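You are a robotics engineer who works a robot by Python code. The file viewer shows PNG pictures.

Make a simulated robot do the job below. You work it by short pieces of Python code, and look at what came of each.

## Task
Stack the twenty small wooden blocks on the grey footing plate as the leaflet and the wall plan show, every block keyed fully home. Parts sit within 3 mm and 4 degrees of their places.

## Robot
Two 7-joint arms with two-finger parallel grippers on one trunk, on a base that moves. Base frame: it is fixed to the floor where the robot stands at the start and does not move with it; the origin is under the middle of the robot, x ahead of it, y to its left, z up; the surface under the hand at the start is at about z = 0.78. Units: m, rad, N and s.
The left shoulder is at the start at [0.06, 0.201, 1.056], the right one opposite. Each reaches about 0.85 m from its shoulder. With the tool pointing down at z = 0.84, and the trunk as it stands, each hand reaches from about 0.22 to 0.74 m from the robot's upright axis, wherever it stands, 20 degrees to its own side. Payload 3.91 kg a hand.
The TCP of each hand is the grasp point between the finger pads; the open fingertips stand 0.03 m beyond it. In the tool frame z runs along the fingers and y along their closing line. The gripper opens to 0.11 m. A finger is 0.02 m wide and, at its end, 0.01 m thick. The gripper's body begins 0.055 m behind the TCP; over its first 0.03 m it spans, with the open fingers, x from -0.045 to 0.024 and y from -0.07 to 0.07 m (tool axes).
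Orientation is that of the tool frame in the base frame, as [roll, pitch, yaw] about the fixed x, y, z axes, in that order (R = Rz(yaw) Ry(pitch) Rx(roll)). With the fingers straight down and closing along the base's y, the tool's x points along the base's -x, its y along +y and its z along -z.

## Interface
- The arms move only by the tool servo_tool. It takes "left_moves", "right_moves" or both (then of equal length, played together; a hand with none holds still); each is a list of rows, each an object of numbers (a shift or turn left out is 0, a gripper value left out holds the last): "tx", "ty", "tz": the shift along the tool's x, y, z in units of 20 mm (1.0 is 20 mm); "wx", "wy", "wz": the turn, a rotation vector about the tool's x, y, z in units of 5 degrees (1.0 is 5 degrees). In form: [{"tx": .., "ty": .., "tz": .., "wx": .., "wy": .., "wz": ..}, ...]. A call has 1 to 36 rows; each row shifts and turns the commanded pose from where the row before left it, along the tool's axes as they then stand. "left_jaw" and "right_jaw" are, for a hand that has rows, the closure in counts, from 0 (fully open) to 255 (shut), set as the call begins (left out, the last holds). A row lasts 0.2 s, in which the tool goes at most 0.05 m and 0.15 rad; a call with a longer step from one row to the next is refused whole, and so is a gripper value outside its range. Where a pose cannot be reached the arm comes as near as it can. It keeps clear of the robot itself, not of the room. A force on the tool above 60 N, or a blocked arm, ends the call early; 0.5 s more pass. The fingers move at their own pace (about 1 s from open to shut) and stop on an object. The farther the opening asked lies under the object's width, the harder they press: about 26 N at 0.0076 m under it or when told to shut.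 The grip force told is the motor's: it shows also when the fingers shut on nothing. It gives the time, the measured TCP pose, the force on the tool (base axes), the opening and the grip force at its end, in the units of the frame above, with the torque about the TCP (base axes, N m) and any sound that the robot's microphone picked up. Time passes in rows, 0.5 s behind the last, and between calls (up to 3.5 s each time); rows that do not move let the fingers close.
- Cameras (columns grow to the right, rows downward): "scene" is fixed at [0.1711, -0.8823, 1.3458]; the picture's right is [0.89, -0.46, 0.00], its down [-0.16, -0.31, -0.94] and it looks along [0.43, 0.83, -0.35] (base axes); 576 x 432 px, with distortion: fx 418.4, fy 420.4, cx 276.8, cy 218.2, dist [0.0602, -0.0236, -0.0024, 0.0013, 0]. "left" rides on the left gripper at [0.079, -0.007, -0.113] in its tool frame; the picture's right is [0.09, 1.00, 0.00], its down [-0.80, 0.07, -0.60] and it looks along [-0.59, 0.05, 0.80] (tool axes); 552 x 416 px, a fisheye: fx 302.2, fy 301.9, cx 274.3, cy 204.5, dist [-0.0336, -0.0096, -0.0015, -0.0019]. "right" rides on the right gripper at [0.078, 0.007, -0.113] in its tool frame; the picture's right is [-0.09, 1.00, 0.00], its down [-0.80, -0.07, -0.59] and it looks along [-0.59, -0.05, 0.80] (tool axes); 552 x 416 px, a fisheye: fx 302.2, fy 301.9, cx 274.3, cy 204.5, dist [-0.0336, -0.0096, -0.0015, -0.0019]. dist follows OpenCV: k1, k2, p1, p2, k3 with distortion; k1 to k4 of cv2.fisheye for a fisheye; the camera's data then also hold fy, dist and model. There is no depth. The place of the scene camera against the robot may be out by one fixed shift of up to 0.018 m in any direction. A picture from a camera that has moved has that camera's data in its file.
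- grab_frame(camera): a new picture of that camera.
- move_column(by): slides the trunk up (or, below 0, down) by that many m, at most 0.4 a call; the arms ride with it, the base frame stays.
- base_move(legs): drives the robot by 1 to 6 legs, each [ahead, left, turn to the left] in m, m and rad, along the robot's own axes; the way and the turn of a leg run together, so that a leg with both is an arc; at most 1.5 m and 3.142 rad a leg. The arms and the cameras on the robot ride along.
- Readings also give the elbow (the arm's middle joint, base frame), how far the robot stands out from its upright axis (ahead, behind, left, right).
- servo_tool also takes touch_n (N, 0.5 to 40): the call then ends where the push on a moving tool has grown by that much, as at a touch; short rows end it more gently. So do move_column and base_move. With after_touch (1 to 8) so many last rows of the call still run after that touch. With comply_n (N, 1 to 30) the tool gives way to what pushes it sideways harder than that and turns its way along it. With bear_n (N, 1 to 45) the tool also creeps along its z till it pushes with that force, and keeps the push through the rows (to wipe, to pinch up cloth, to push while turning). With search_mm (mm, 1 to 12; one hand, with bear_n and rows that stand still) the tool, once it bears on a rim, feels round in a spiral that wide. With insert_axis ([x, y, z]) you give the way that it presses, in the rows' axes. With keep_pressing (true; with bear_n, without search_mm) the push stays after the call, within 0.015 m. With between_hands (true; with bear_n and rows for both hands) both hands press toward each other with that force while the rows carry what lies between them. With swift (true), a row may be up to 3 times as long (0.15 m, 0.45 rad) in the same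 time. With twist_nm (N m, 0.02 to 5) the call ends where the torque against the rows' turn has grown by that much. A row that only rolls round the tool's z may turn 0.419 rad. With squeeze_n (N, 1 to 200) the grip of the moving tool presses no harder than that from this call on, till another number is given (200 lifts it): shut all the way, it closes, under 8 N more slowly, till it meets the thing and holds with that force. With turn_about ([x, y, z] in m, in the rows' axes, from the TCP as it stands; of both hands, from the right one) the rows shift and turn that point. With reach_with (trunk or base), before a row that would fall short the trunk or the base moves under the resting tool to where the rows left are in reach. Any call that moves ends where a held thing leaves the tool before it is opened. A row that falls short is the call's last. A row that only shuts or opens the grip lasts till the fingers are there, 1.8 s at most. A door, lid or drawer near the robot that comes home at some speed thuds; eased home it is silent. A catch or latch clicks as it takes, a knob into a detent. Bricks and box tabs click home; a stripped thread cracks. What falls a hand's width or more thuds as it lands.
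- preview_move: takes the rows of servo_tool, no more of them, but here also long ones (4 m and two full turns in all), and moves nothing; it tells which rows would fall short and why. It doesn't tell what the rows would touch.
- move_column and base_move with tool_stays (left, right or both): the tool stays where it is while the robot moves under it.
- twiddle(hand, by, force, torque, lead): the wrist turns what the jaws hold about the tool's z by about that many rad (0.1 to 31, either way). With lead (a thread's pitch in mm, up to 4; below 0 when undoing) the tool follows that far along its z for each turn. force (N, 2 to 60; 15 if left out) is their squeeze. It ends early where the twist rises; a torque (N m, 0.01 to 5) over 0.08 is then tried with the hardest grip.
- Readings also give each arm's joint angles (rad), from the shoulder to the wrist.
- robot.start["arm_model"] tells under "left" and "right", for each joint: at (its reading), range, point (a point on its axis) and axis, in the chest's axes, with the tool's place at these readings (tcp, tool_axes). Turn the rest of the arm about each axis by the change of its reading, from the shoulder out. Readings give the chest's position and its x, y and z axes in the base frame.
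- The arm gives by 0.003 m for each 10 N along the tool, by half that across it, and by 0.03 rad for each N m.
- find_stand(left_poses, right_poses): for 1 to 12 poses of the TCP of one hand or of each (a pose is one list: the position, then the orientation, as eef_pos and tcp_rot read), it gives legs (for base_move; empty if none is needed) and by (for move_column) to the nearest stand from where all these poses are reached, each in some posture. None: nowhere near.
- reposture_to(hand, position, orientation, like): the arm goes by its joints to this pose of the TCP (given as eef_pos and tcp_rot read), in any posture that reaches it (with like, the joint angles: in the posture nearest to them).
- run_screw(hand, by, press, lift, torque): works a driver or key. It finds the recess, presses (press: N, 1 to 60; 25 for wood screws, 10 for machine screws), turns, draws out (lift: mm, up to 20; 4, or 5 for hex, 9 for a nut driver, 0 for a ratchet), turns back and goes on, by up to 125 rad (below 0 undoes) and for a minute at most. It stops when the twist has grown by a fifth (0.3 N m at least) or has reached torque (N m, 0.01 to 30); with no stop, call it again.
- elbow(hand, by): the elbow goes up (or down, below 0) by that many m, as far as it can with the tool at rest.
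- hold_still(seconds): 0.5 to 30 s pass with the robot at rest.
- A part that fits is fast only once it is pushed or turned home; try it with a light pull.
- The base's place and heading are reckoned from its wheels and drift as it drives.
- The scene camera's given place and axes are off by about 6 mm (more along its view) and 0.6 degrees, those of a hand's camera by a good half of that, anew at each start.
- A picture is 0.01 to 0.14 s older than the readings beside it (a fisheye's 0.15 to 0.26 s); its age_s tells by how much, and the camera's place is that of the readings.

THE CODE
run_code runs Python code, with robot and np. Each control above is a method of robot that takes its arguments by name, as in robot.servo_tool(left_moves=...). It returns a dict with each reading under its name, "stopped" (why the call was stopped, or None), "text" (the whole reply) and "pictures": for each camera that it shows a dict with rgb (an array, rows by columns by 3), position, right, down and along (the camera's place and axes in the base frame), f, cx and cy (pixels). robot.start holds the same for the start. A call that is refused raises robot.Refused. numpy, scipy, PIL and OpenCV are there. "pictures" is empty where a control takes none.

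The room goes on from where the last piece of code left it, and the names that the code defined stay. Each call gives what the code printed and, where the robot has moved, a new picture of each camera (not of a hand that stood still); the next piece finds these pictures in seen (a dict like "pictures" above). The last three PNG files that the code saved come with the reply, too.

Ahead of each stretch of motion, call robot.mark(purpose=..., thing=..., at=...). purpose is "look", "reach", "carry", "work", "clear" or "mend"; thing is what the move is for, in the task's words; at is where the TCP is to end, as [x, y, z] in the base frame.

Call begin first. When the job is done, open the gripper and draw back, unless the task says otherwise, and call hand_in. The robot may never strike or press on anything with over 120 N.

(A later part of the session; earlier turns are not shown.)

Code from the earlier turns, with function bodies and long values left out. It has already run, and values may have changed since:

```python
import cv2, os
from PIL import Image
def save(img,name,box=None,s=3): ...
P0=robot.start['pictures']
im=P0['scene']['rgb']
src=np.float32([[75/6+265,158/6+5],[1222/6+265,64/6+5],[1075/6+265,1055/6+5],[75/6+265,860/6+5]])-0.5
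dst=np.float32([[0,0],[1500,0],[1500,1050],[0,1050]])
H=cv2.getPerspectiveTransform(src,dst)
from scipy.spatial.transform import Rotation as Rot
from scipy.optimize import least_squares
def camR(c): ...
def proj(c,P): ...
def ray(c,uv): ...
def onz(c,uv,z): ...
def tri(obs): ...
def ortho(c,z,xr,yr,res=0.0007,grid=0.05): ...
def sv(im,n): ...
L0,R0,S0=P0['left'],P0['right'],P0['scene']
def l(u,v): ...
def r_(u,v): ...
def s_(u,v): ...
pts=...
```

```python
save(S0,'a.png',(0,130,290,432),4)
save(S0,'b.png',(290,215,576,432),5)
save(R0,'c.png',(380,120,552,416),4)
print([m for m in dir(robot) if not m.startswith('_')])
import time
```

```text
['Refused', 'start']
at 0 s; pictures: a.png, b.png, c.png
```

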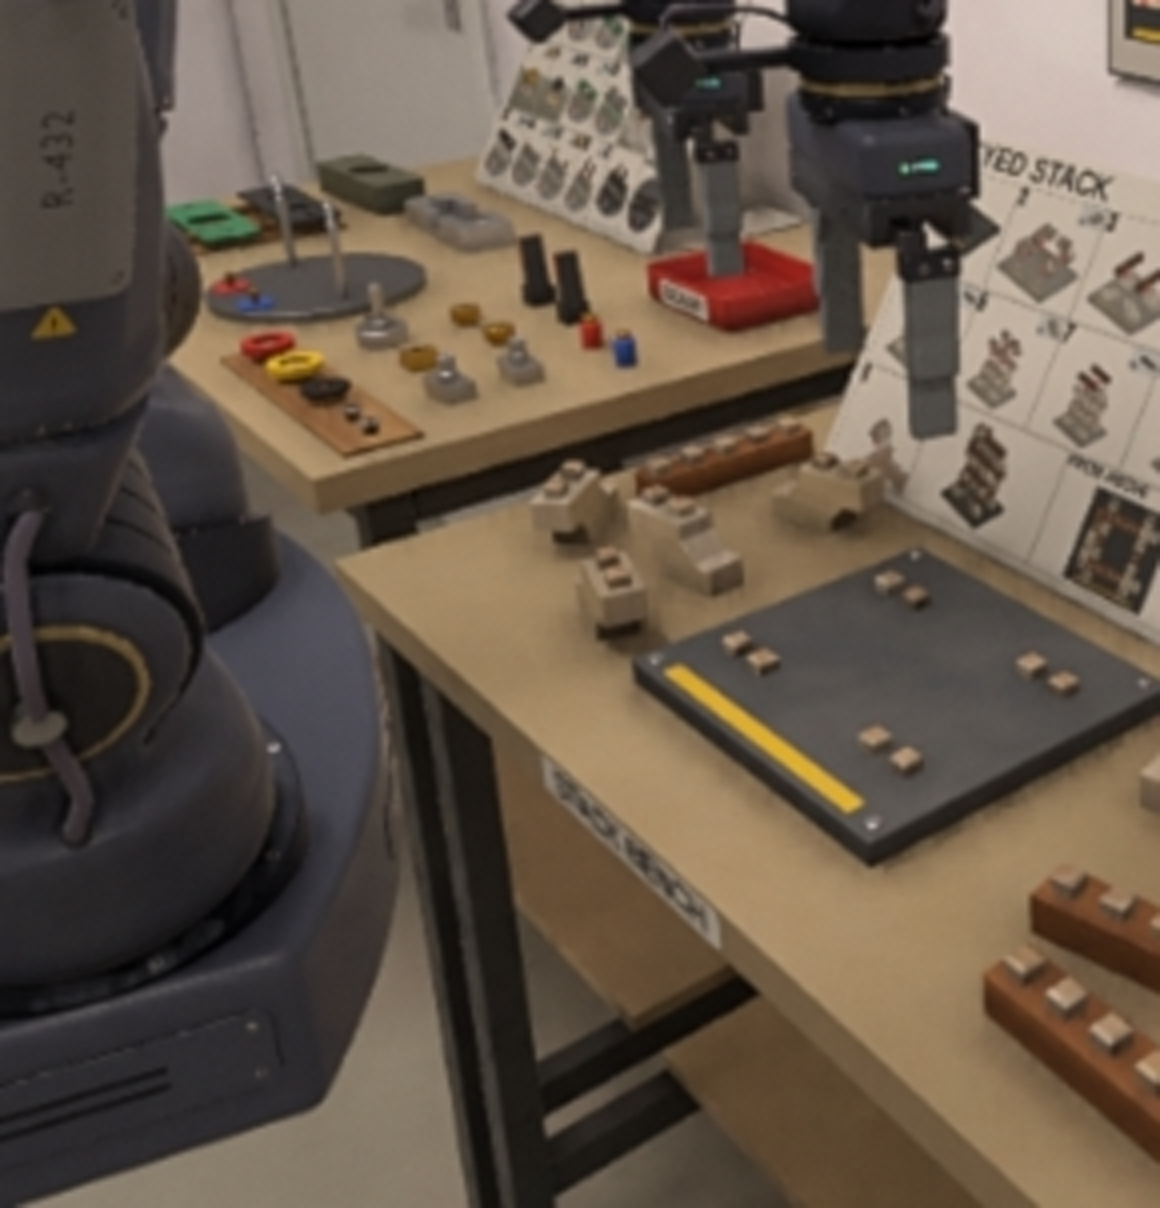

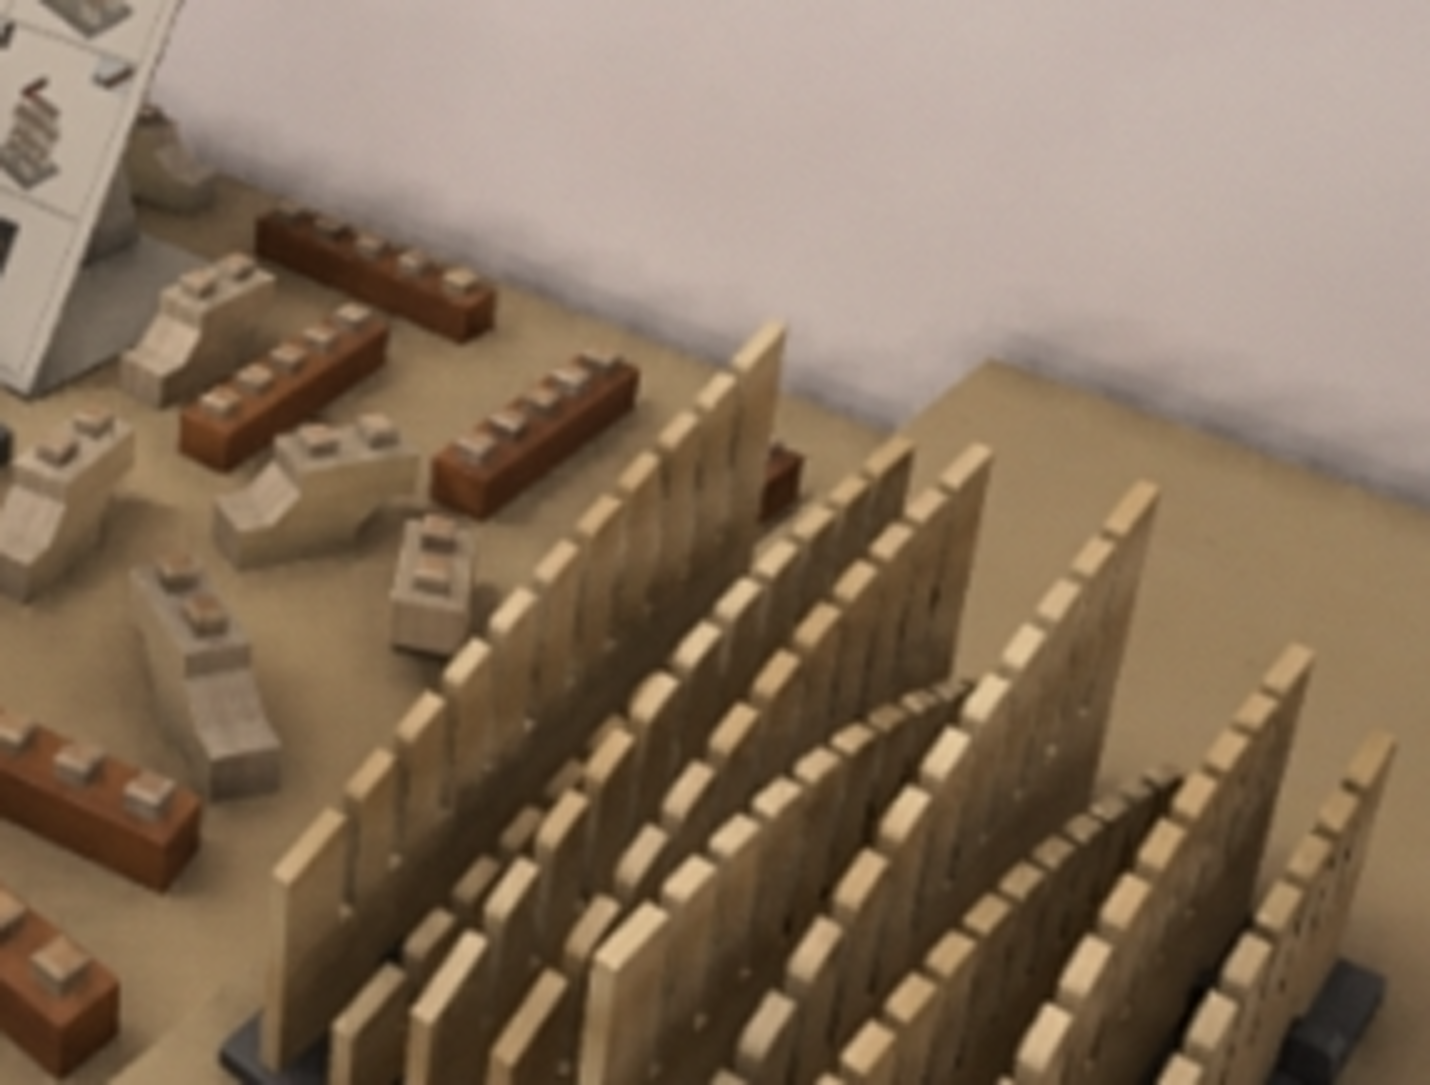

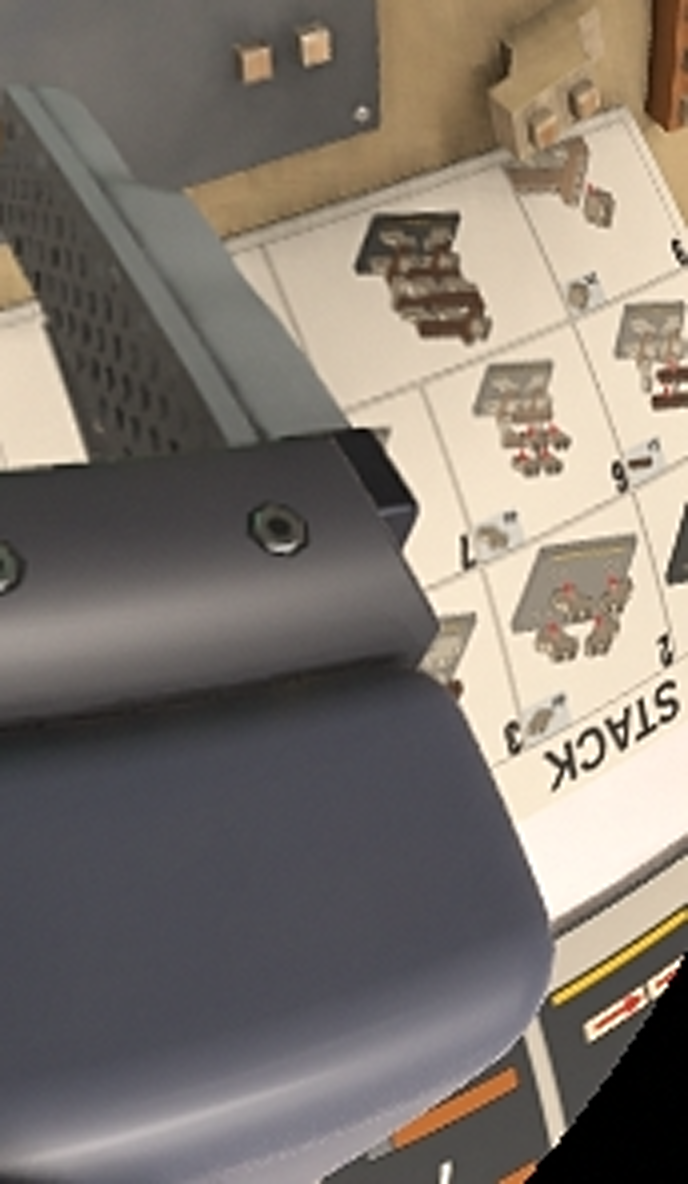

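```python
def adj(c,e):
    # e: 3 shift (camera axes), 3 rotvec (camera axes)
    R=camR(c); c2=dict(c); c2['position']=c['position']+R@e[:3]; R2=R@Rot.from_rotvec(e[3:]).as_matrix()
    c2['right'],c2['down'],c2['along']=R2.T; return c2
def plateT(p):
    a=p[3]; return np.array(p[:3]),np.array([[np.sin(a),np.cos(a),0],[-np.cos(a),np.sin(a),0],[0,0,1]])
def mdl(p):
    su,sv_,sh,pit=p[4:8]
    return {'screwFL':(-su,-sv_,0.001),'screwFR':(su,-sv_,0.001),'screwBL':(-su,sv_,0.001),'sFL3':(-3*pit,-2*pit,sh),'sFL2':(-2*pit,-2*pit,sh),'sFR2':(2*pit,-2*pit,sh),'sFR3':(3*pit,-2*pit,sh),'sBL3':(-3*pit,2*pit,sh),'sBL2':(-2*pit,2*pit,sh),'sBR3':(3*pit,2*pit,sh)}
def res(p):
    o,R=plateT(p); m=mdl(p); out=[]
    cs=[adj(L0,p[8:14]),adj(R0,p[14:20]),adj(S0,p[20:26])]
    for k,v in pts.items():
        P=o+R@np.array(m[k])
        for c,f,uv in zip(cs,(l,r_,s_),v): out+=list((proj(c,P)-f(*uv))/0.4)
    out+=list(p[8:11]/0.002)+list(p[11:14]/0.004)+list(p[14:17]/0.002)+list(p[17:20]/0.004)+list(p[20:23]/0.01)+list(p[23:26]/0.007)+[(p[7]-0.03)/0.0003]
    return np.array(out)
s=least_squares(res,np.r_[0.467,0.008,0.8,0.274,0.117,0.102,0.007,0.03,np.zeros(18)],x_scale=0.001)
print(s.x[:8],s.x[8:14],s.x[14:20],s.x[20:],s.cost,sep='\n')
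La,Ra,Sa=adj(L0,s.x[8:14]),adj(R0,s.x[14:20]),adj(S0,s.x[20:26])
eS=s.x[20:26].copy()
PO,PR=plateT(s.x)
def toP(p): return (np.asarray(p)-PO)@PR
def fromP(q): return PO+np.asarray(q)@PR.T
def onplane(c,uv,p0,n):
    r=ray(c,uv)[0]; return c['position']+r*((p0-c['position'])@n)/(r@n)
def b_(u,v): return (np.array([u,v])+0.5)/7-0.5+[190,150]
def a4(u,v): return (np.array([u,v])+0.5)/4-0.5+[0,130]
def b5(u,v): return (np.array([u,v])+0.5)/5-0.5+[290,215]
print('plate FR top',toP(onz(Sa,s_(432,505),PO[2])))
pc=onz(Sa,s_(432,505),PO[2]); print('plate FR bottom',toP(onplane(Sa,s_(432,525),pc,PR[:,0])))
zt=PO[2]-0.014
br=onz(Sa,b_(745,1008),zt); print('leaf BR',toP(br),'TR',toP(onplane(Sa,b_(1028,262),br,PR[:,0])))
print('leaf BL',toP(onz(La,l(1112,503),zt+0.005)))
print('table FL',toP(onz(Sa,a4(338,562),zt)),'FR',toP(onz(Ra,r_(131,293),zt)),'back',toP(onz(Sa,b5(600,310),zt)),toP(onz(Sa,b5(880,430),zt)))
print('robot',toP([0,0,0.8]))
for y in (-0.2,-0.25,-0.3): print('yoke',y,onplane(Sa,a4(300,1020),np.array([0,y,0]),np.array([0,1,0])),onplane(Sa,a4(315,1105),np.array([0,y,0]),np.array([0,1,0])))
for y in (-0.05,0,0.05): print('yoke front',y,onplane(Sa,a4(392,760),np.array([0,y,0]),np.array([0,1,0])),onplane(Sa,a4(400,880),np.array([0,y,0]),np.array([0,1,0])))
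```

```text
[0.4677 0.0068 0.7962 0.2789 0.1177 0.1031 0.0088 0.03  ]
[ 0.0005  0.0012 -0.0005 -0.001  -0.0021  0.001 ]
[-0.001  -0.0011  0.0009  0.0009 -0.0014 -0.0056]
[-0.008  -0.0083  0.0024  0.0027 -0.0015  0.0034]
9.826963724643658
plate FR top [ 0.1323 -0.1143  0.    ]
plate FR bottom [ 0.1323 -0.115  -0.0123]
leaf BR [ 0.0964  0.1617 -0.014 ] TR [0.0964 0.3092 0.2455]
leaf BL [-0.2979  0.1575 -0.009 ]
table FL [-0.4226 -0.1895 -0.014 ] FR [ 0.43   -0.1894 -0.014 ] back [ 0.251   0.4599 -0.014 ] [ 0.412   0.4487 -0.014 ]
robot [-0.1222 -0.4515  0.0038]
yoke -0.2 [ 0.1235 -0.2     0.8349] [ 0.1227 -0.2     0.7896]
yoke -0.25 [ 0.1266 -0.25    0.8733] [ 0.1259 -0.25    0.8314]
yoke -0.3 [ 0.1298 -0.3     0.9117] [ 0.1292 -0.3     0.8731]
yoke front -0.05 [ 0.1765 -0.05    0.8573] [ 0.1706 -0.05    0.786 ]
yoke front 0 [0.1771 0.     0.8272] [0.1709 0.     0.7516]
yoke front 0.05 [0.1777 0.05   0.7971] [0.1712 0.05   0.7172]
at 0 s; pictures: none, as the robot has not moved
```

```python
zs={'Z1hi':((765,33),(1310,110),(176,232)),'Z1mid':((846,37),(1347,120),(167,216)),'Z2mid':((975,209),(1400,248),(243,165)),'Z2hi':((1048,191),(1429,236),(212,153)),
'Z4hi':((942,506),(1368,455),(416,127)),'Z4mid':((1003,477),(1398,432),(386,120)),
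'Z5mid':((208,578),(721,594),(765,357)),'Z5hi':((234,618),(748,635),(795,337)),'Z6hi':((92,563),(519,603),(861,455)),'Z6mid':((66,553),(461,600),(882,488)),
'B2a':((85,368),(534,355),(628,539)),'B2b':((63,393),(482,390),(677,560)),'B2c':((43,418),(434,423),(729,583))}
for k,(a,b,c) in zs.items():
    p,e=tri([(La,l(*a)),(Ra,r_(*b)),(Sa,s_(*c))]); print(k,p,toP(p),e)

import pickle
ST=dict(robot.start); LOG=[]
def upd(r):
    for k,v in r.items():
        if k not in('pictures',): ST[k]=v
    return r
def pose(h,r=None):
    r=r or ST
    return np.array(r[h+'_eef_pos'],float),Rot.from_euler('xyz',r[h+'_tcp_rot']).as_matrix()
def Rdown(az):
    # tool pointing down, tool x at azimuth az (base frame)
    x=np.array([np.cos(az),np.sin(az),0]); z=np.array([0,0,-1.]); return np.array([x,np.cross(z,x),z]).T
def azof(R): return np.arctan2(R[1,0],R[0,0])
def jaw(w): return int(np.clip(round(255*(1-w/0.11)),0,255))
def dense(way,blend=0.04):
    # way: list of (p,R); corners rounded. returns dense list
    P=[np.array(w[0],float) for w in way]; Rs=[Rot.from_matrix(w[1]) for w in way]
    N=200; segs=[]
    rv=[(Rs[i].inv()*Rs[i+1]).as_rotvec() for i in range(len(P)-1)]
    Ls=[max(np.linalg.norm(P[i+1]-P[i]),np.linalg.norm(rv[i])/3,1e-6) for i in range(len(P)-1)]
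    S=np.r_[0,np.cumsum(Ls)]
    bl=[blend]*len(P) if np.isscalar(blend) else [0]+list(blend)+[0]
    def at(s):
        i=min(max(np.searchsorted(S,s)-1,0),len(Ls)-1); f=(s-S[i])/Ls[i]
        return P[i]+(P[i+1]-P[i])*f,Rs[i]*Rot.from_rotvec(rv[i]*f)
    out=[]
    for s in np.linspace(0,S[-1],N):
        p,R=at(s)
        for i in range(1,len(P)-1):
            d=min(bl[i],Ls[i-1]*(0.95 if i==1 else 0.5),Ls[i]*(0.95 if i==len(P)-2 else 0.5))
            if d>0 and abs(s-S[i])<d:
                t=(s-S[i]+d)/(2*d); (pa,Ra_),(pb,Rb)=at(S[i]-d),at(S[i]+d)
                p=(1-t)**2*pa+2*t*(1-t)*P[i]+t*t*pb
                R=Rs[i]*Rot.from_rotvec((1-t)**2*(Rs[i].inv()*Ra_).as_rotvec()+t*t*(Rs[i].inv()*Rb).as_rotvec())
        out.append((p,R))
    return out
def timed(D,v=0.042,w=0.135,n=None):
    c=np.r_[0,np.cumsum([max(np.linalg.norm(D[i+1][0]-D[i][0])/v,(D[i][1].inv()*D[i+1][1]).magnitude()/w) for i in range(len(D)-1)])]+np.arange(len(D))*1e-9
    m=1
    while True:
        m_=n or m
        wt=np.minimum(1,np.minimum((np.arange(m_)+0.8)/2.6,(m_-np.arange(m_)-0.4)/3.0))
        if n or wt.sum()>=c[-1]: break
        m+=1
    ss=np.cumsum(wt)/wt.sum()*c[-1]; out=[]
    for s in ss:
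        i=min(max(np.searchsorted(c,s)-1,0),len(D)-2); f=np.clip((s-c[i])/(c[i+1]-c[i]),0,1)
        out.append((D[i][0]+(D[i+1][0]-D[i][0])*f,(D[i][1]*Rot.from_rotvec((D[i][1].inv()*D[i+1][1]).as_rotvec()*f)).as_matrix()))
    return out
def torows(p,R,path):
    rows=[]
    for q,Q in path:
        t=R.T@(q-p)/0.02; w=Rot.from_matrix(R.T@Q).as_rotvec()/np.radians(5)
        rows.append(dict(zip(('tx','ty','tz','wx','wy','wz'),[float(round(x,5)) for x in (*t,*w)]))); p,R=q,Q
    return rows
def plan(h,way,v=0.042,w=0.135,blend=0.04,n=None,start=None):
    p,R=start or pose(h); path=timed(dense([(p,R)]+list(way),blend),v,w,n)
    return torows(p,R,path),path
def brief(r,h):
    print(h,'t',r.get('t'),'stop:',r['stopped'],'pos',r[h+'_eef_pos'],'rot',r[h+'_tcp_rot'],'F',r[h+'_wrist_force'],'M',r[h+'_moment'],'w',r[h+'_grip_width'],'g',r[h+'_gripper_force'])
    for ln in r['text'].split('\n'):
        if not ln.startswith(('t:','left_','right_','trunk travel','robot x','stands out','chest ')): print('   |',ln)
def servo(h,rows,j=None,quiet=False,**kw):
    a={h+'_moves':rows}
    if j is not None: a[h+'_jaw']=j
    r=upd(robot.servo_tool(**a,**kw)); LOG.append((h,r))
    if not quiet: brief(r,h)
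    return r
```

```text
Z1hi [0.3273 0.1479 0.8338] [-0.1743 -0.0961  0.0377] [array([-0.2, -0.5]), array([0.4, 0.5]), array([0. , 0.2])]
Z1mid [0.3267 0.1774 0.8325] [-0.2029 -0.0886  0.0364] [array([-0.1, -0.5]), array([0. , 0.7]), array([-0.3,  0. ])]
Z2mid [0.3906 0.233  0.8319] [-0.2388 -0.0118  0.0358] [array([-0.2,  0.2]), array([0. , 0.5]), array([-0.4,  0.1])]
Z2hi [0.3772 0.2603 0.8331] [-0.2686 -0.0172  0.037 ] [array([ 0.1, -0.8]), array([0.2, 0.1]), array([0.4, 0. ])]
Z4hi [0.5229 0.2394 0.8318] [-0.2085  0.1172  0.0356] [array([ 0.2, -0.7]), array([-0.3,  0.7]), array([-0.2, -0.1])]
Z4mid [0.5068 0.2646 0.8309] [-0.2371  0.1086  0.0347] [array([ 0.3, -0.2]), array([-0.5,  0.7]), array([-0.5, -0.1])]
Z5mid [ 0.5952 -0.1583  0.8304] [0.1938 0.0771 0.0343] [array([-0.5,  0.3]), array([0.9, 0. ]), array([0. , 0.5])]
Z5hi [ 0.6223 -0.1463  0.8305] [0.1897 0.1065 0.0343] [array([-0. ,  0.3]), array([ 0. , -0.1]), array([-0.1,  0.1])]
Z6hi [ 0.5911 -0.2624  0.831 ] [0.2928 0.0446 0.0349] [array([-0.3,  0.8]), array([ 0.4, -0.3]), array([-0.3,  0.5])]
Z6mid [ 0.5859 -0.2908  0.8305] [0.3187 0.0317 0.0344] [array([-0.8,  1.1]), array([ 1.3, -1. ]), array([0.1, 0.7])]
B2a [ 0.468  -0.2394  0.8083] [ 0.2368 -0.0675  0.0122] [array([ 0. , -0.4]), array([0. , 0.4]), array([ 0.1, -0.1])]
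B2b [ 0.4821 -0.2663  0.8093] [ 0.2665 -0.0613  0.0132] [array([-0. , -0.3]), array([0.1, 0.1]), array([ 0.2, -0.1])]
B2c [ 0.4965 -0.2932  0.81  ] [ 0.2963 -0.0548  0.0138] [array([ 0.1, -0.5]), array([-0.1,  0.3]), array([ 0.2, -0.2])]
at 0 s; pictures: none, as the robot has not moved
```

```python
tgt=np.array([0.3265,0.189,0.90]); Rt=Rdown(np.radians(91))
rows,path=plan('left',[(tgt,Rt)])
print(len(rows),robot.preview_move(left_moves=rows)['text'])
robot.mark(purpose='reach',thing='stepped block 1 (course 2, front left)',at=tgt.tolist())
r=servo('left',rows,jaw(0.055))
print(r['pictures'].keys(), r['left_joint angles'],r['chest position'])
```

```text
14 every row is in reach
left t 4.0 stop: None pos [0.3269, 0.1895, 0.9018] rot [3.14, -0.004, 1.586] F [-0.5, -0.5, -0.5] M [-0.02, 0.02, 0.01] w 0.0548 g 0.1
   | left joints allow a turn about the tool's z of: [2.618, -5.585]
dict_keys([]) [-0.028, 0.356, 0.096, 2.288, -0.667, 0.654, -0.871] [0.0004, -0.0008, 1.0556]
at 4 s; pictures: scene, left
```

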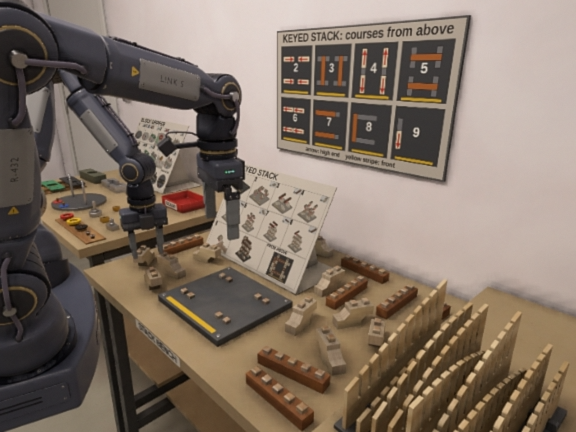

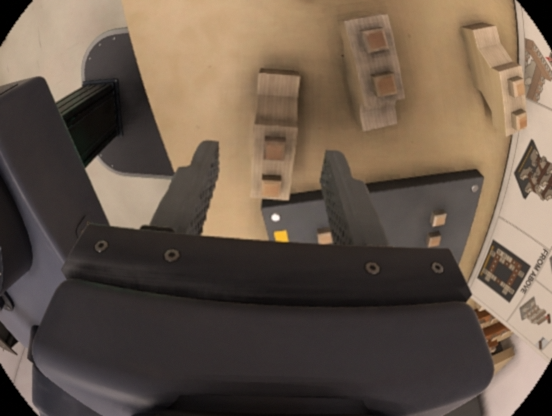

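```python
def grab(h):
    r=robot.grab_frame(camera=h); upd(r); c=dict(r['pictures'][h]); c['rd']={k:v for k,v in r.items() if k not in('pictures','text')}; c['name']=h
    return c
L1=grab('left')
print(L1['rd'])
def camintool(c,h):
    p,R=pose(h,c['rd']); return R.T@(c['position']-p),R.T@camR(c)
L0['rd']=robot.start;R0['rd']=robot.start
print(camintool(L1,'left'),camintool(L0,'left'),sep='\n')
print(seen['left']['position'],L1['position'])
save(L1,'a.png',(230,5,410,215),6)
save(L1,'b.png',(400,5,552,215),6)
save(L1,'c.png',(0,0,230,416),3)
```

```text
{'stopped': None, 'taken': ''}
Traceback (most recent call last):
  File "code8", line 10, in <module>
    print(camintool(L1,'left'),camintool(L0,'left'),sep='\n')
          ~~~~~~~~~^^^^^^^^^^^
  File "code8", line 8, in camintool
    p,R=pose(h,c['rd']); return R.T@(c['position']-p),R.T@camR(c)
        ~~~~^^^^^^^^^^^
  File "code6", line 17, in pose
    return np.array(r[h+'_eef_pos'],float),Rot.from_euler('xyz',r[h+'_tcp_rot']).as_matrix()
                    ~^^^^^^^^^^^^^^
KeyError: 'left_eef_pos'
at 4 s; pictures: none, as the robot has not moved
```

```python
def grab(h):
    r=robot.grab_frame(camera=h); c=dict(r['pictures'][h]); c['rd']={k:v for k,v in ST.items() if k not in('pictures','text','arm_model')}; c['name']=h
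    return c
L1=grab('left')
print(camintool(L1,'left'),camintool(L0,'left'),sep='\n')
print(seen['left']['position'],L1['position'],np.abs(seen['left']['rgb'].astype(int)-L1['rgb']).mean())
save(L1,'a.png',(230,5,410,215),6)
save(L1,'b.png',(400,5,552,215),6)
save(L1,'c.png',(0,0,230,416),3)
```

```text
(array([ 0.0791, -0.0083, -0.1123]), array([[ 0.0901, -0.8014, -0.5912],
       [ 0.9959,  0.0739,  0.0516],
       [ 0.0024, -0.5935,  0.8048]]))
(array([ 0.0774, -0.0066, -0.1136]), array([[ 0.09  , -0.8006, -0.5924],
       [ 0.9959,  0.0713,  0.0549],
       [-0.0017, -0.595 ,  0.8037]]))
[0.3172 0.268  1.0144] [0.3172 0.268  1.0144] 1.189249175492382
at 4 s; pictures: a.png, b.png, c.png
```

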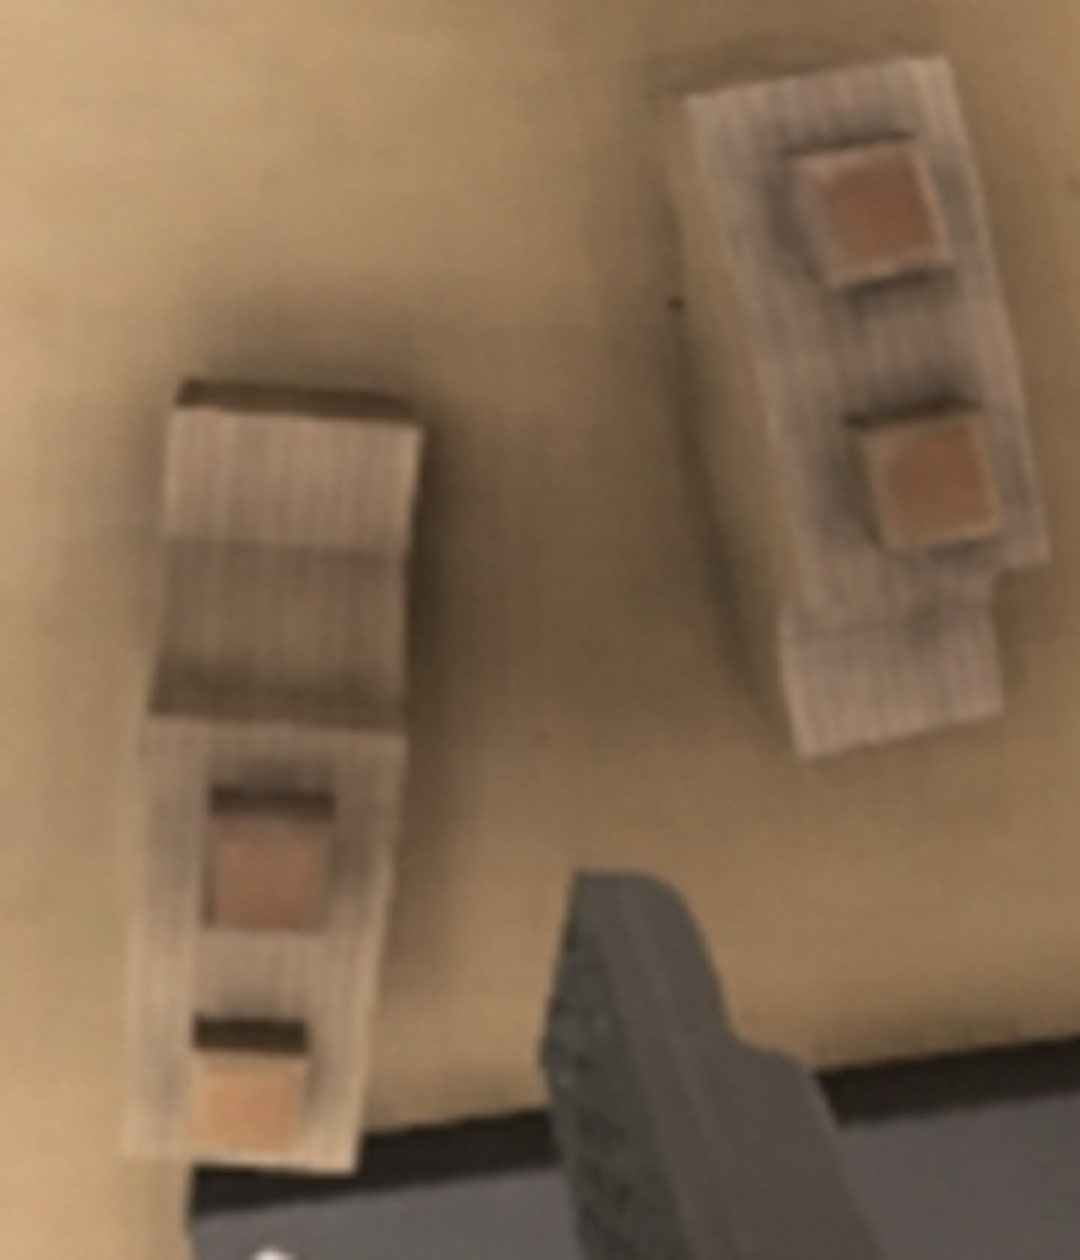

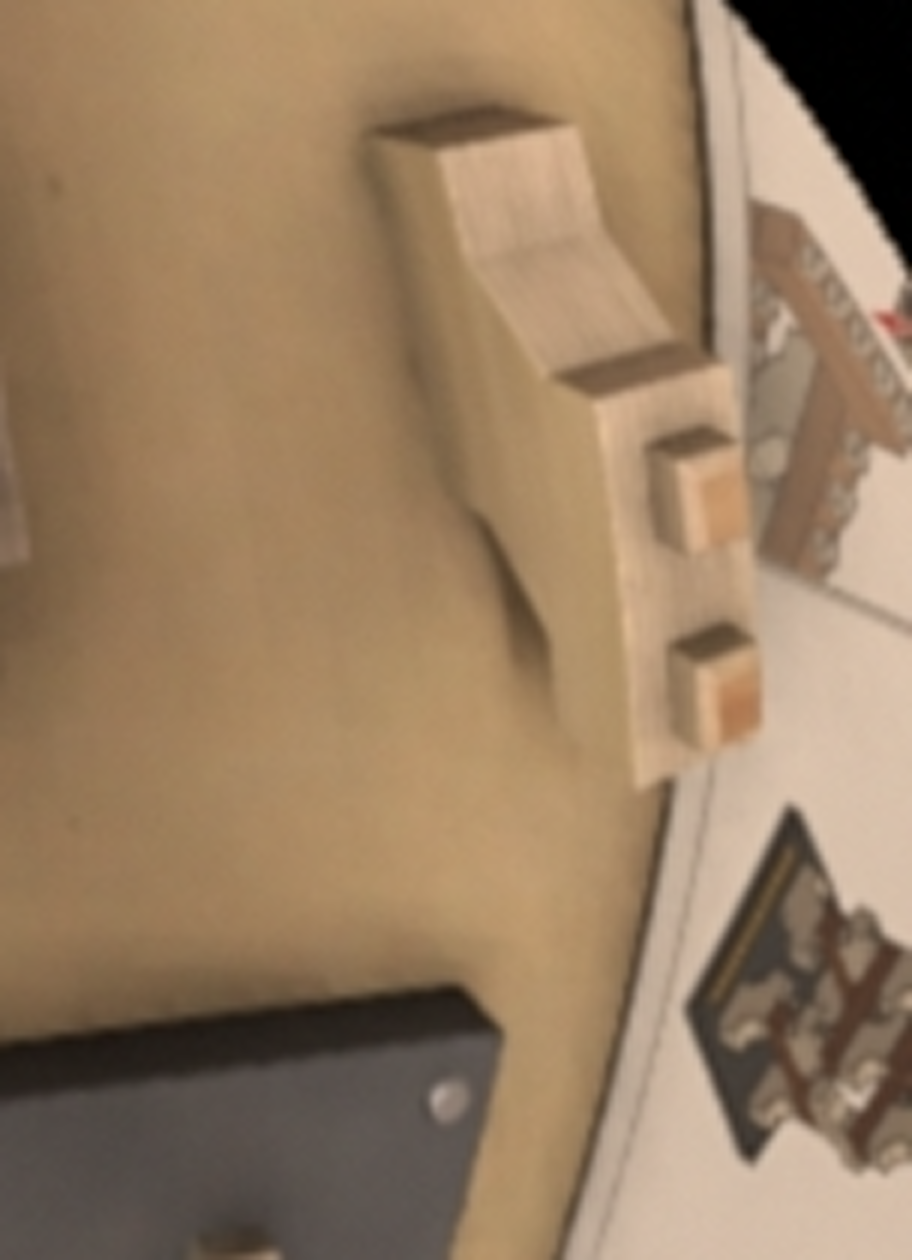

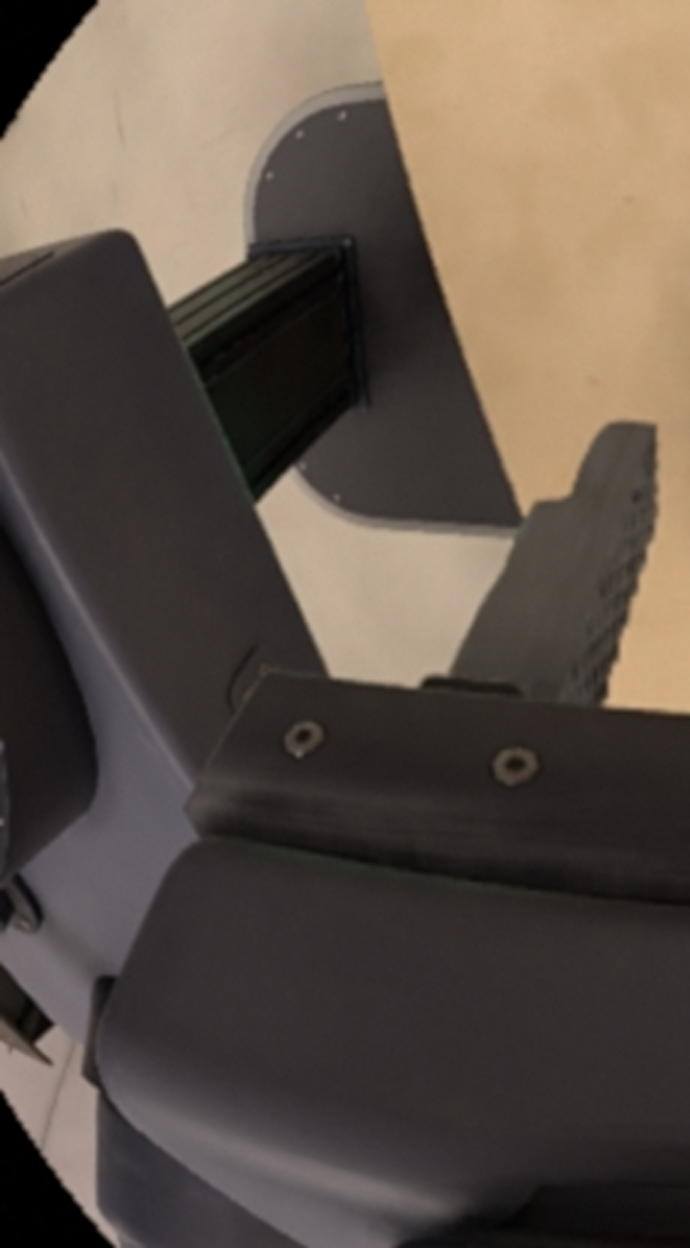

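```python
from scipy import ndimage as ndi
SH=dict(a=0.0445,w=0.0147,H=0.044,b=0.0145,c=0.03,h1=0.009,h2=0.022,sw=0.007,sh=0.008,sc=0.0015,bl=0.0745,bh=0.022,pu=0.1315,pv=0.115,pt=0.012,yu=0.1,yv0=-0.108,yv1=-0.095,b2=0.0145,c2=0.03,h3=0.022,h4=0.009)
PIT=0.03
def prism(prof,w):
    n=len(prof); V=[(x,-w,z) for x,z in prof]+[(x,w,z) for x,z in prof]
    E=[(i,(i+1)%n) for i in range(n)]+[(n+i,n+(i+1)%n) for i in range(n)]+[(i,n+i) for i in range(n)]
    T=[]
    for i in range(n):
        j=(i+1)%n; T+=[(i,j,n+j),(i,n+j,n+i)]
    cx=np.mean([p[0] for p in prof]); cz=np.mean([p[1] for p in prof]); V+=[(cx,-w,cz),(cx,w,cz)]
    for i in range(n):
        j=(i+1)%n; T+=[(i,j,2*n),(n+i,n+j,2*n+1)]
    return V,E,T,[1.0]*len(E)
def stud(x,y,z,S):
    sq=[(-1,-1),(1,-1),(1,1),(-1,1)]; V=[]
    for w,h in((S['sw'],0),(S['sw'],S['sh']-S['sc']),(S['sw']-S['sc'],S['sh'])): V+=[(x+a*w,y+b*w,z+h) for a,b in sq]
    E=[];T=[];W=[]
    for i in range(4):
        j=(i+1)%4; E+=[(i,j),(4+i,4+j),(8+i,8+j),(i,4+i)]; W+=[1,0.8,0.4,0.7]
        T+=[(i,j,4+j),(i,4+j,4+i),(4+i,4+j,8+j),(4+i,8+j,8+i)]
    T+=[(8,9,10),(8,10,11)]
    return V,E,T,W
def merge(parts):
    V=[];E=[];T=[];W=[]
    for v,e,t,w in parts:
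        o=len(V); V+=list(v); E+=[(a+o,b+o) for a,b in e]; T+=[(a+o,b+o,c+o) for a,b,c in t]; W+=list(w)
    return np.array(V,float),np.array(E),np.array(T),np.array(W)
def mesh(kind,S=None):
    S=S or SH
    if kind=='Z':
        a,H=S['a'],S['H']
        prof=[(-a,0),(S['b2'],0),(S['b2'],S['h4']),(S['c2'],S['h3']),(a,S['h3']),(a,H),(-S['b'],H),(-S['b'],H-S['h1']),(-S['c'],S['h2']),(-a,S['h2'])]
        return merge([prism(prof,S['w']),stud(0,0,H,S),stud(PIT,0,H,S)])
    if kind=='B':
        a,H=S['bl'],S['bh']
        return merge([prism([(-a,0),(a,0),(a,H),(-a,H)],S['w'])]+[stud(i*PIT,0,H,S) for i in range(-2,3)])
    if kind=='P':
        a=S['pu']; st=([(-S['yu'],S['yv0'],2e-4),(S['yu'],S['yv0'],2e-4),(S['yu'],S['yv1'],2e-4),(-S['yu'],S['yv1'],2e-4)],[(0,1),(1,2),(2,3),(3,0)],[],[1]*4)
        return merge([prism([(-a,-S['pt']),(a,-S['pt']),(a,0),(-a,0)],S['pv']),st]+[stud(i*PIT,j*PIT,0,S) for i in(-3,-2,2,3) for j in(-2,2)])
def Rz(a): return np.array([[np.cos(a),-np.sin(a),0],[np.sin(a),np.cos(a),0],[0,0,1]])
def wverts(o,V): return o['p']+V@o['R'].T
def occluded(C,P,tris):
    if len(tris)==0 or len(P)==0: return np.zeros(len(P),bool)
    D=P-C; Ln=np.linalg.norm(D,axis=1); D=D/Ln[:,None]
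    e1=tris[:,1]-tris[:,0]; e2=tris[:,2]-tris[:,0]; s=C-tris[:,0]; q=np.cross(s,e1)
    n=np.cross(e2,e1); det=D@n.T; det[np.abs(det)<1e-14]=1e-14
    u=(D@np.cross(e2,s).T)/det; v=(D@q.T)/det; t=(e2*q).sum(1)[None]/det
    return ((u>=0)&(v>=0)&(u+v<=1)&(t>0)&(t<Ln[:,None]-0.0005)).any(1)
def boxtris(lo,hi):
    v,e,t,w=prism([(lo[0],lo[2]),(hi[0],lo[2]),(hi[0],hi[2]),(lo[0],hi[2])],1); v=np.array(v,float); v[:,1]=np.where(v[:,1]<0,lo[1],hi[1]); return v[np.array(t)]
def handtris(h,rd,m=0.002):
    p,R=pose(h,rd); w=rd[h+'_grip_width']/2; T=[]
    for sg in(-1,1):
        for th,z0,z1 in((0.01,-0.01,0.03),(0.02,-0.06,0.002)):
            ys=sorted([sg*(w-m/2),sg*(w+th+m)]); T.append(boxtris((-0.01-m,ys[0],z0),(0.01+m,ys[1],z1+m)))
    T.append(boxtris((-0.045,-0.07,-0.085),(0.024,0.07,-0.055)))
    return np.concatenate(T)@R.T+p
def pixok(c,uv):
    h,w=c['rgb'].shape[:2]; ok=(uv[:,0]>3)&(uv[:,0]<w-4)&(uv[:,1]>3)&(uv[:,1]<h-4)
    if c['model']=='fisheye':
        ok&=np.hypot(uv[:,0]-c['cx'],uv[:,1]-c['cy'])<285
        lim=(np.interp(uv[:,0],[80,280,460],[219,238,243]) if c['name']=='left' else np.interp(uv[:,0],[90,280,470],[243,240,224]))
        ok&=uv[:,1]<lim
    return ok
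def scenetris(c,objs):
    T=[wverts(o,(m:=mesh(o['k']))[0])[m[2]] for o in objs]
    if 'rd' in c:
        for h in(('left','right') if c['name']=='scene' else (c['name'],)): T.append(handtris(h,c['rd']))
    if c.get('xtris') is not None: T.append(c['xtris'])
    return np.concatenate(T)
def samples(c,o,tris,step=2.0):
    V,E,T,W=mesh(o['k']); Vw=wverts(o,V); uv=proj(c,Vw); ei=[];tt=[]
    for k,(a,b) in enumerate(E):
        Lp=np.linalg.norm(uv[a]-uv[b])
        if Lp<3.5: continue
        n=int(min(max((Lp-3)/step,1),40)); t=(1.5+(np.arange(n)+0.5)/n*(Lp-3))/Lp; ei+=[k]*n; tt+=list(t)
    ei=np.array(ei,int); tt=np.array(tt)
    if len(ei)==0: return ei,tt,np.zeros((0,2)),np.zeros((0,2))
    A=Vw[E[ei,0]];B=Vw[E[ei,1]]; P=A+(B-A)*tt[:,None]; u=proj(c,P)
    ok=pixok(c,u)&(((P-c['position'])@c['along'])>0.02)
    ok[ok]=~occluded(c['position'],P[ok],tris)
    d=proj(c,P+(B-A)*1e-3)-u; d/=np.linalg.norm(d,axis=1)[:,None]+1e-12
    return ei[ok],tt[ok],u[ok],np.c_[-d[:,1],d[:,0]][ok]
def gimg(c,sig):
    key='g%.2f'%sig
    if key not in c:
        im=np.asarray(c['rgb'],float); c[key]=np.stack([np.stack([ndi.gaussian_filter(im[...,k],sig,order=o) for k in range(3)],-1) for o in((0,1),(1,0))],0).astype(np.float32)
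    return c[key]
def samp(im,uv):
    sh=uv.shape[:-1]; u=uv.reshape(sh[0],-1,2).astype(np.float32)
    return cv2.remap(im,u[...,0],u[...,1],cv2.INTER_CUBIC).reshape(sh+(-1,))
def measure(c,o,tris,rng=2.0):
    ei,tt,u,n=samples(c,o,tris)
    if len(ei)<3: return None
    G=gimg(c,0.7); ds=np.arange(-rng-0.5,rng+0.51,0.25); tg=np.c_[n[:,1],-n[:,0]]; g=0
    for a in(-1,0,1):
        q=u[:,None]+n[:,None]*ds[None,:,None]+a*tg[:,None]
        g=g+(samp(G[0],q)*n[:,None,0:1]+samp(G[1],q)*n[:,None,1:2])/3
    m=np.linalg.norm(g,axis=-1); pk=np.zeros_like(m,bool); pk[:,1:-1]=(m[:,1:-1]>=m[:,:-2])&(m[:,1:-1]>m[:,2:])
    sc=np.where(pk,np.sqrt(m)*np.exp(-ds**2/(2*(rng*0.6)**2)),0); j=np.clip(sc.argmax(1),1,len(ds)-2); i=np.arange(len(j))
    y0,y1,y2=m[i,j-1],m[i,j],m[i,j+1]; d=ds[j]+0.25*np.clip(0.5*(y0-y2)/(y0-2*y1+y2-1e-9),-1,1)
    ok=(sc.max(1)>0)&(y1>2.5); W=mesh(o['k'])[3]
    return dict(ei=ei[ok],t=tt[ok],n=n[ok],uv=(u+n*d[:,None])[ok],w=(np.minimum(1,y1/14)*W[ei])[ok],N=len(ei))
def mres(c,o,m,M=None):
    V,E=(M or mesh(o['k']))[:2]; A=V[E[m['ei'],0]];B=V[E[m['ei'],1]]
    return ((proj(c,wverts(o,A+(B-A)*m['t'][:,None]))-m['uv'])*m['n']).sum(1)
def rob(r,s=0.5): return np.sign(r)*s*np.sqrt(np.log1p((r/s)**2))
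def overlay(c,objs,name,box=None,s=5,occ=None,ret=False):
    tris=scenetris(c,occ or objs); U=[samples(c,o,tris,1.5)[2] for o in objs]; U=np.concatenate(U)
    h,w=c['rgb'].shape[:2]
    if box is None: box=(max(int(U[:,0].min())-12,0),max(int(U[:,1].min())-12,0),min(int(U[:,0].max())+12,w),min(int(U[:,1].max())+12,h))
    s=min(s,1400/(box[2]-box[0]),1100/(box[3]-box[1])); s=max(int(s),1)
    im=cv2.resize(np.asarray(c['rgb'])[box[1]:box[3],box[0]:box[2]],None,fx=s,fy=s,interpolation=cv2.INTER_CUBIC)
    im=np.clip(im.astype(float)*min(1.6,235/np.percentile(im,99)),0,255).astype(np.uint8)
    for u in U: cv2.circle(im,tuple(np.round(((u-box[:2])+0.5)*s-0.5).astype(int).tolist()),1 if s>3 else 0,(0,255,255),-1)
    if ret: return im
    sv(im,name)
def coarse(c,o,tris,dxy=0.006,da=5,st=0.001,sa=1.25):
    # grid search of a planar pose on the edge strength
    ei,tt,u,n=samples(c,o,tris,3.0); V,E,T,W=mesh(o['k']); A=V[E[ei,0]];B=V[E[ei,1]]; Pl=A+(B-A)*tt[:,None]
    G=gimg(c,0.9); best=(-1,None); xs=np.arange(-dxy,dxy+1e-9,st); D=np.array([(x,y,0) for x in xs for y in xs])
    for a in np.radians(np.arange(-da,da+1e-9,sa)):
        R=Rz(a)@o['R']; q=proj(c,(o['p']+Pl@R.T)[None]+D[:,None])
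        g=np.linalg.norm(samp(G[0],q)*n[None,:,0:1]+samp(G[1],q)*n[None,:,1:2],axis=-1); sc=(np.sqrt(g)*W[ei]).mean(1); k=sc.argmax()
        if sc[k]>best[0]: best=(sc[k],o['p']+D[k],R)
    return dict(o,p=best[1],R=best[2]),best[0]
ZT=0.781
def mkZ(mid,hi,z=ZT):
    a=np.arctan2(hi[1]-mid[1],hi[0]-mid[0]); R=Rz(a); m=(np.array(mid[:2])+np.array(hi[:2]))/2-R[:2,0]*0.015
    return dict(k='Z',p=np.r_[m,z],R=R)
def mkB(e1,e2,z=ZT):
    a=np.arctan2(e2[1]-e1[1],e2[0]-e1[0]); return dict(k='B',p=np.r_[(np.array(e1[:2])+np.array(e2[:2]))/2,z],R=Rz(a))
L0['name']='left';R0['name']='right';S0['name']='scene';S0['rd']=robot.start
eL=s.x[8:14].copy(); eR=s.x[14:20].copy()
La,Ra,Sa=adj(L0,eL),adj(R0,eR),adj(S0,eS)
W_={'P':dict(k='P',p=np.r_[PO[:2],0.795],R=PR.copy()),'Z1':mkZ((0.3267,0.1774),(0.3273,0.1479)),'Z2':mkZ((0.3906,0.233),(0.3772,0.2603)),'Z4':mkZ((0.5068,0.2646),(0.5229,0.2394)),
'Z3':mkZ(onz(La,l(1230,120),0.832),onz(La,l(1180,70),0.832)),'Z5':mkZ((0.5952,-0.1583),(0.6223,-0.1463)),'Z6':mkZ((0.5859,-0.2908),(0.5911,-0.2624)),
'B1':mkB(onz(La,l(1250,282),0.81),onz(La,l(1245,508),0.81)),'B2':mkB(onz(Ra,r_(534,355),0.81),(lambda a,b:a+(b-a)*4/3)(onz(Ra,r_(534,355),0.81),onz(Ra,r_(391,455),0.81))),'B3':mkB(onz(Ra,r_(423,281),0.81),onz(Ra,r_(219,376),0.81))}
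L1a=adj(L1,eL)
overlay(L1a,[W_[k] for k in('P','Z1','Z2','Z4')],'a.png')
overlay(La,[W_[k] for k in('P','Z1','Z2','Z3','Z4','B1')],'b.png')
overlay(Ra,[W_[k] for k in('P','Z5','Z6','B2','B3')],'c.png')
```

```text
at 4 s; pictures: a.png, b.png, c.png
```

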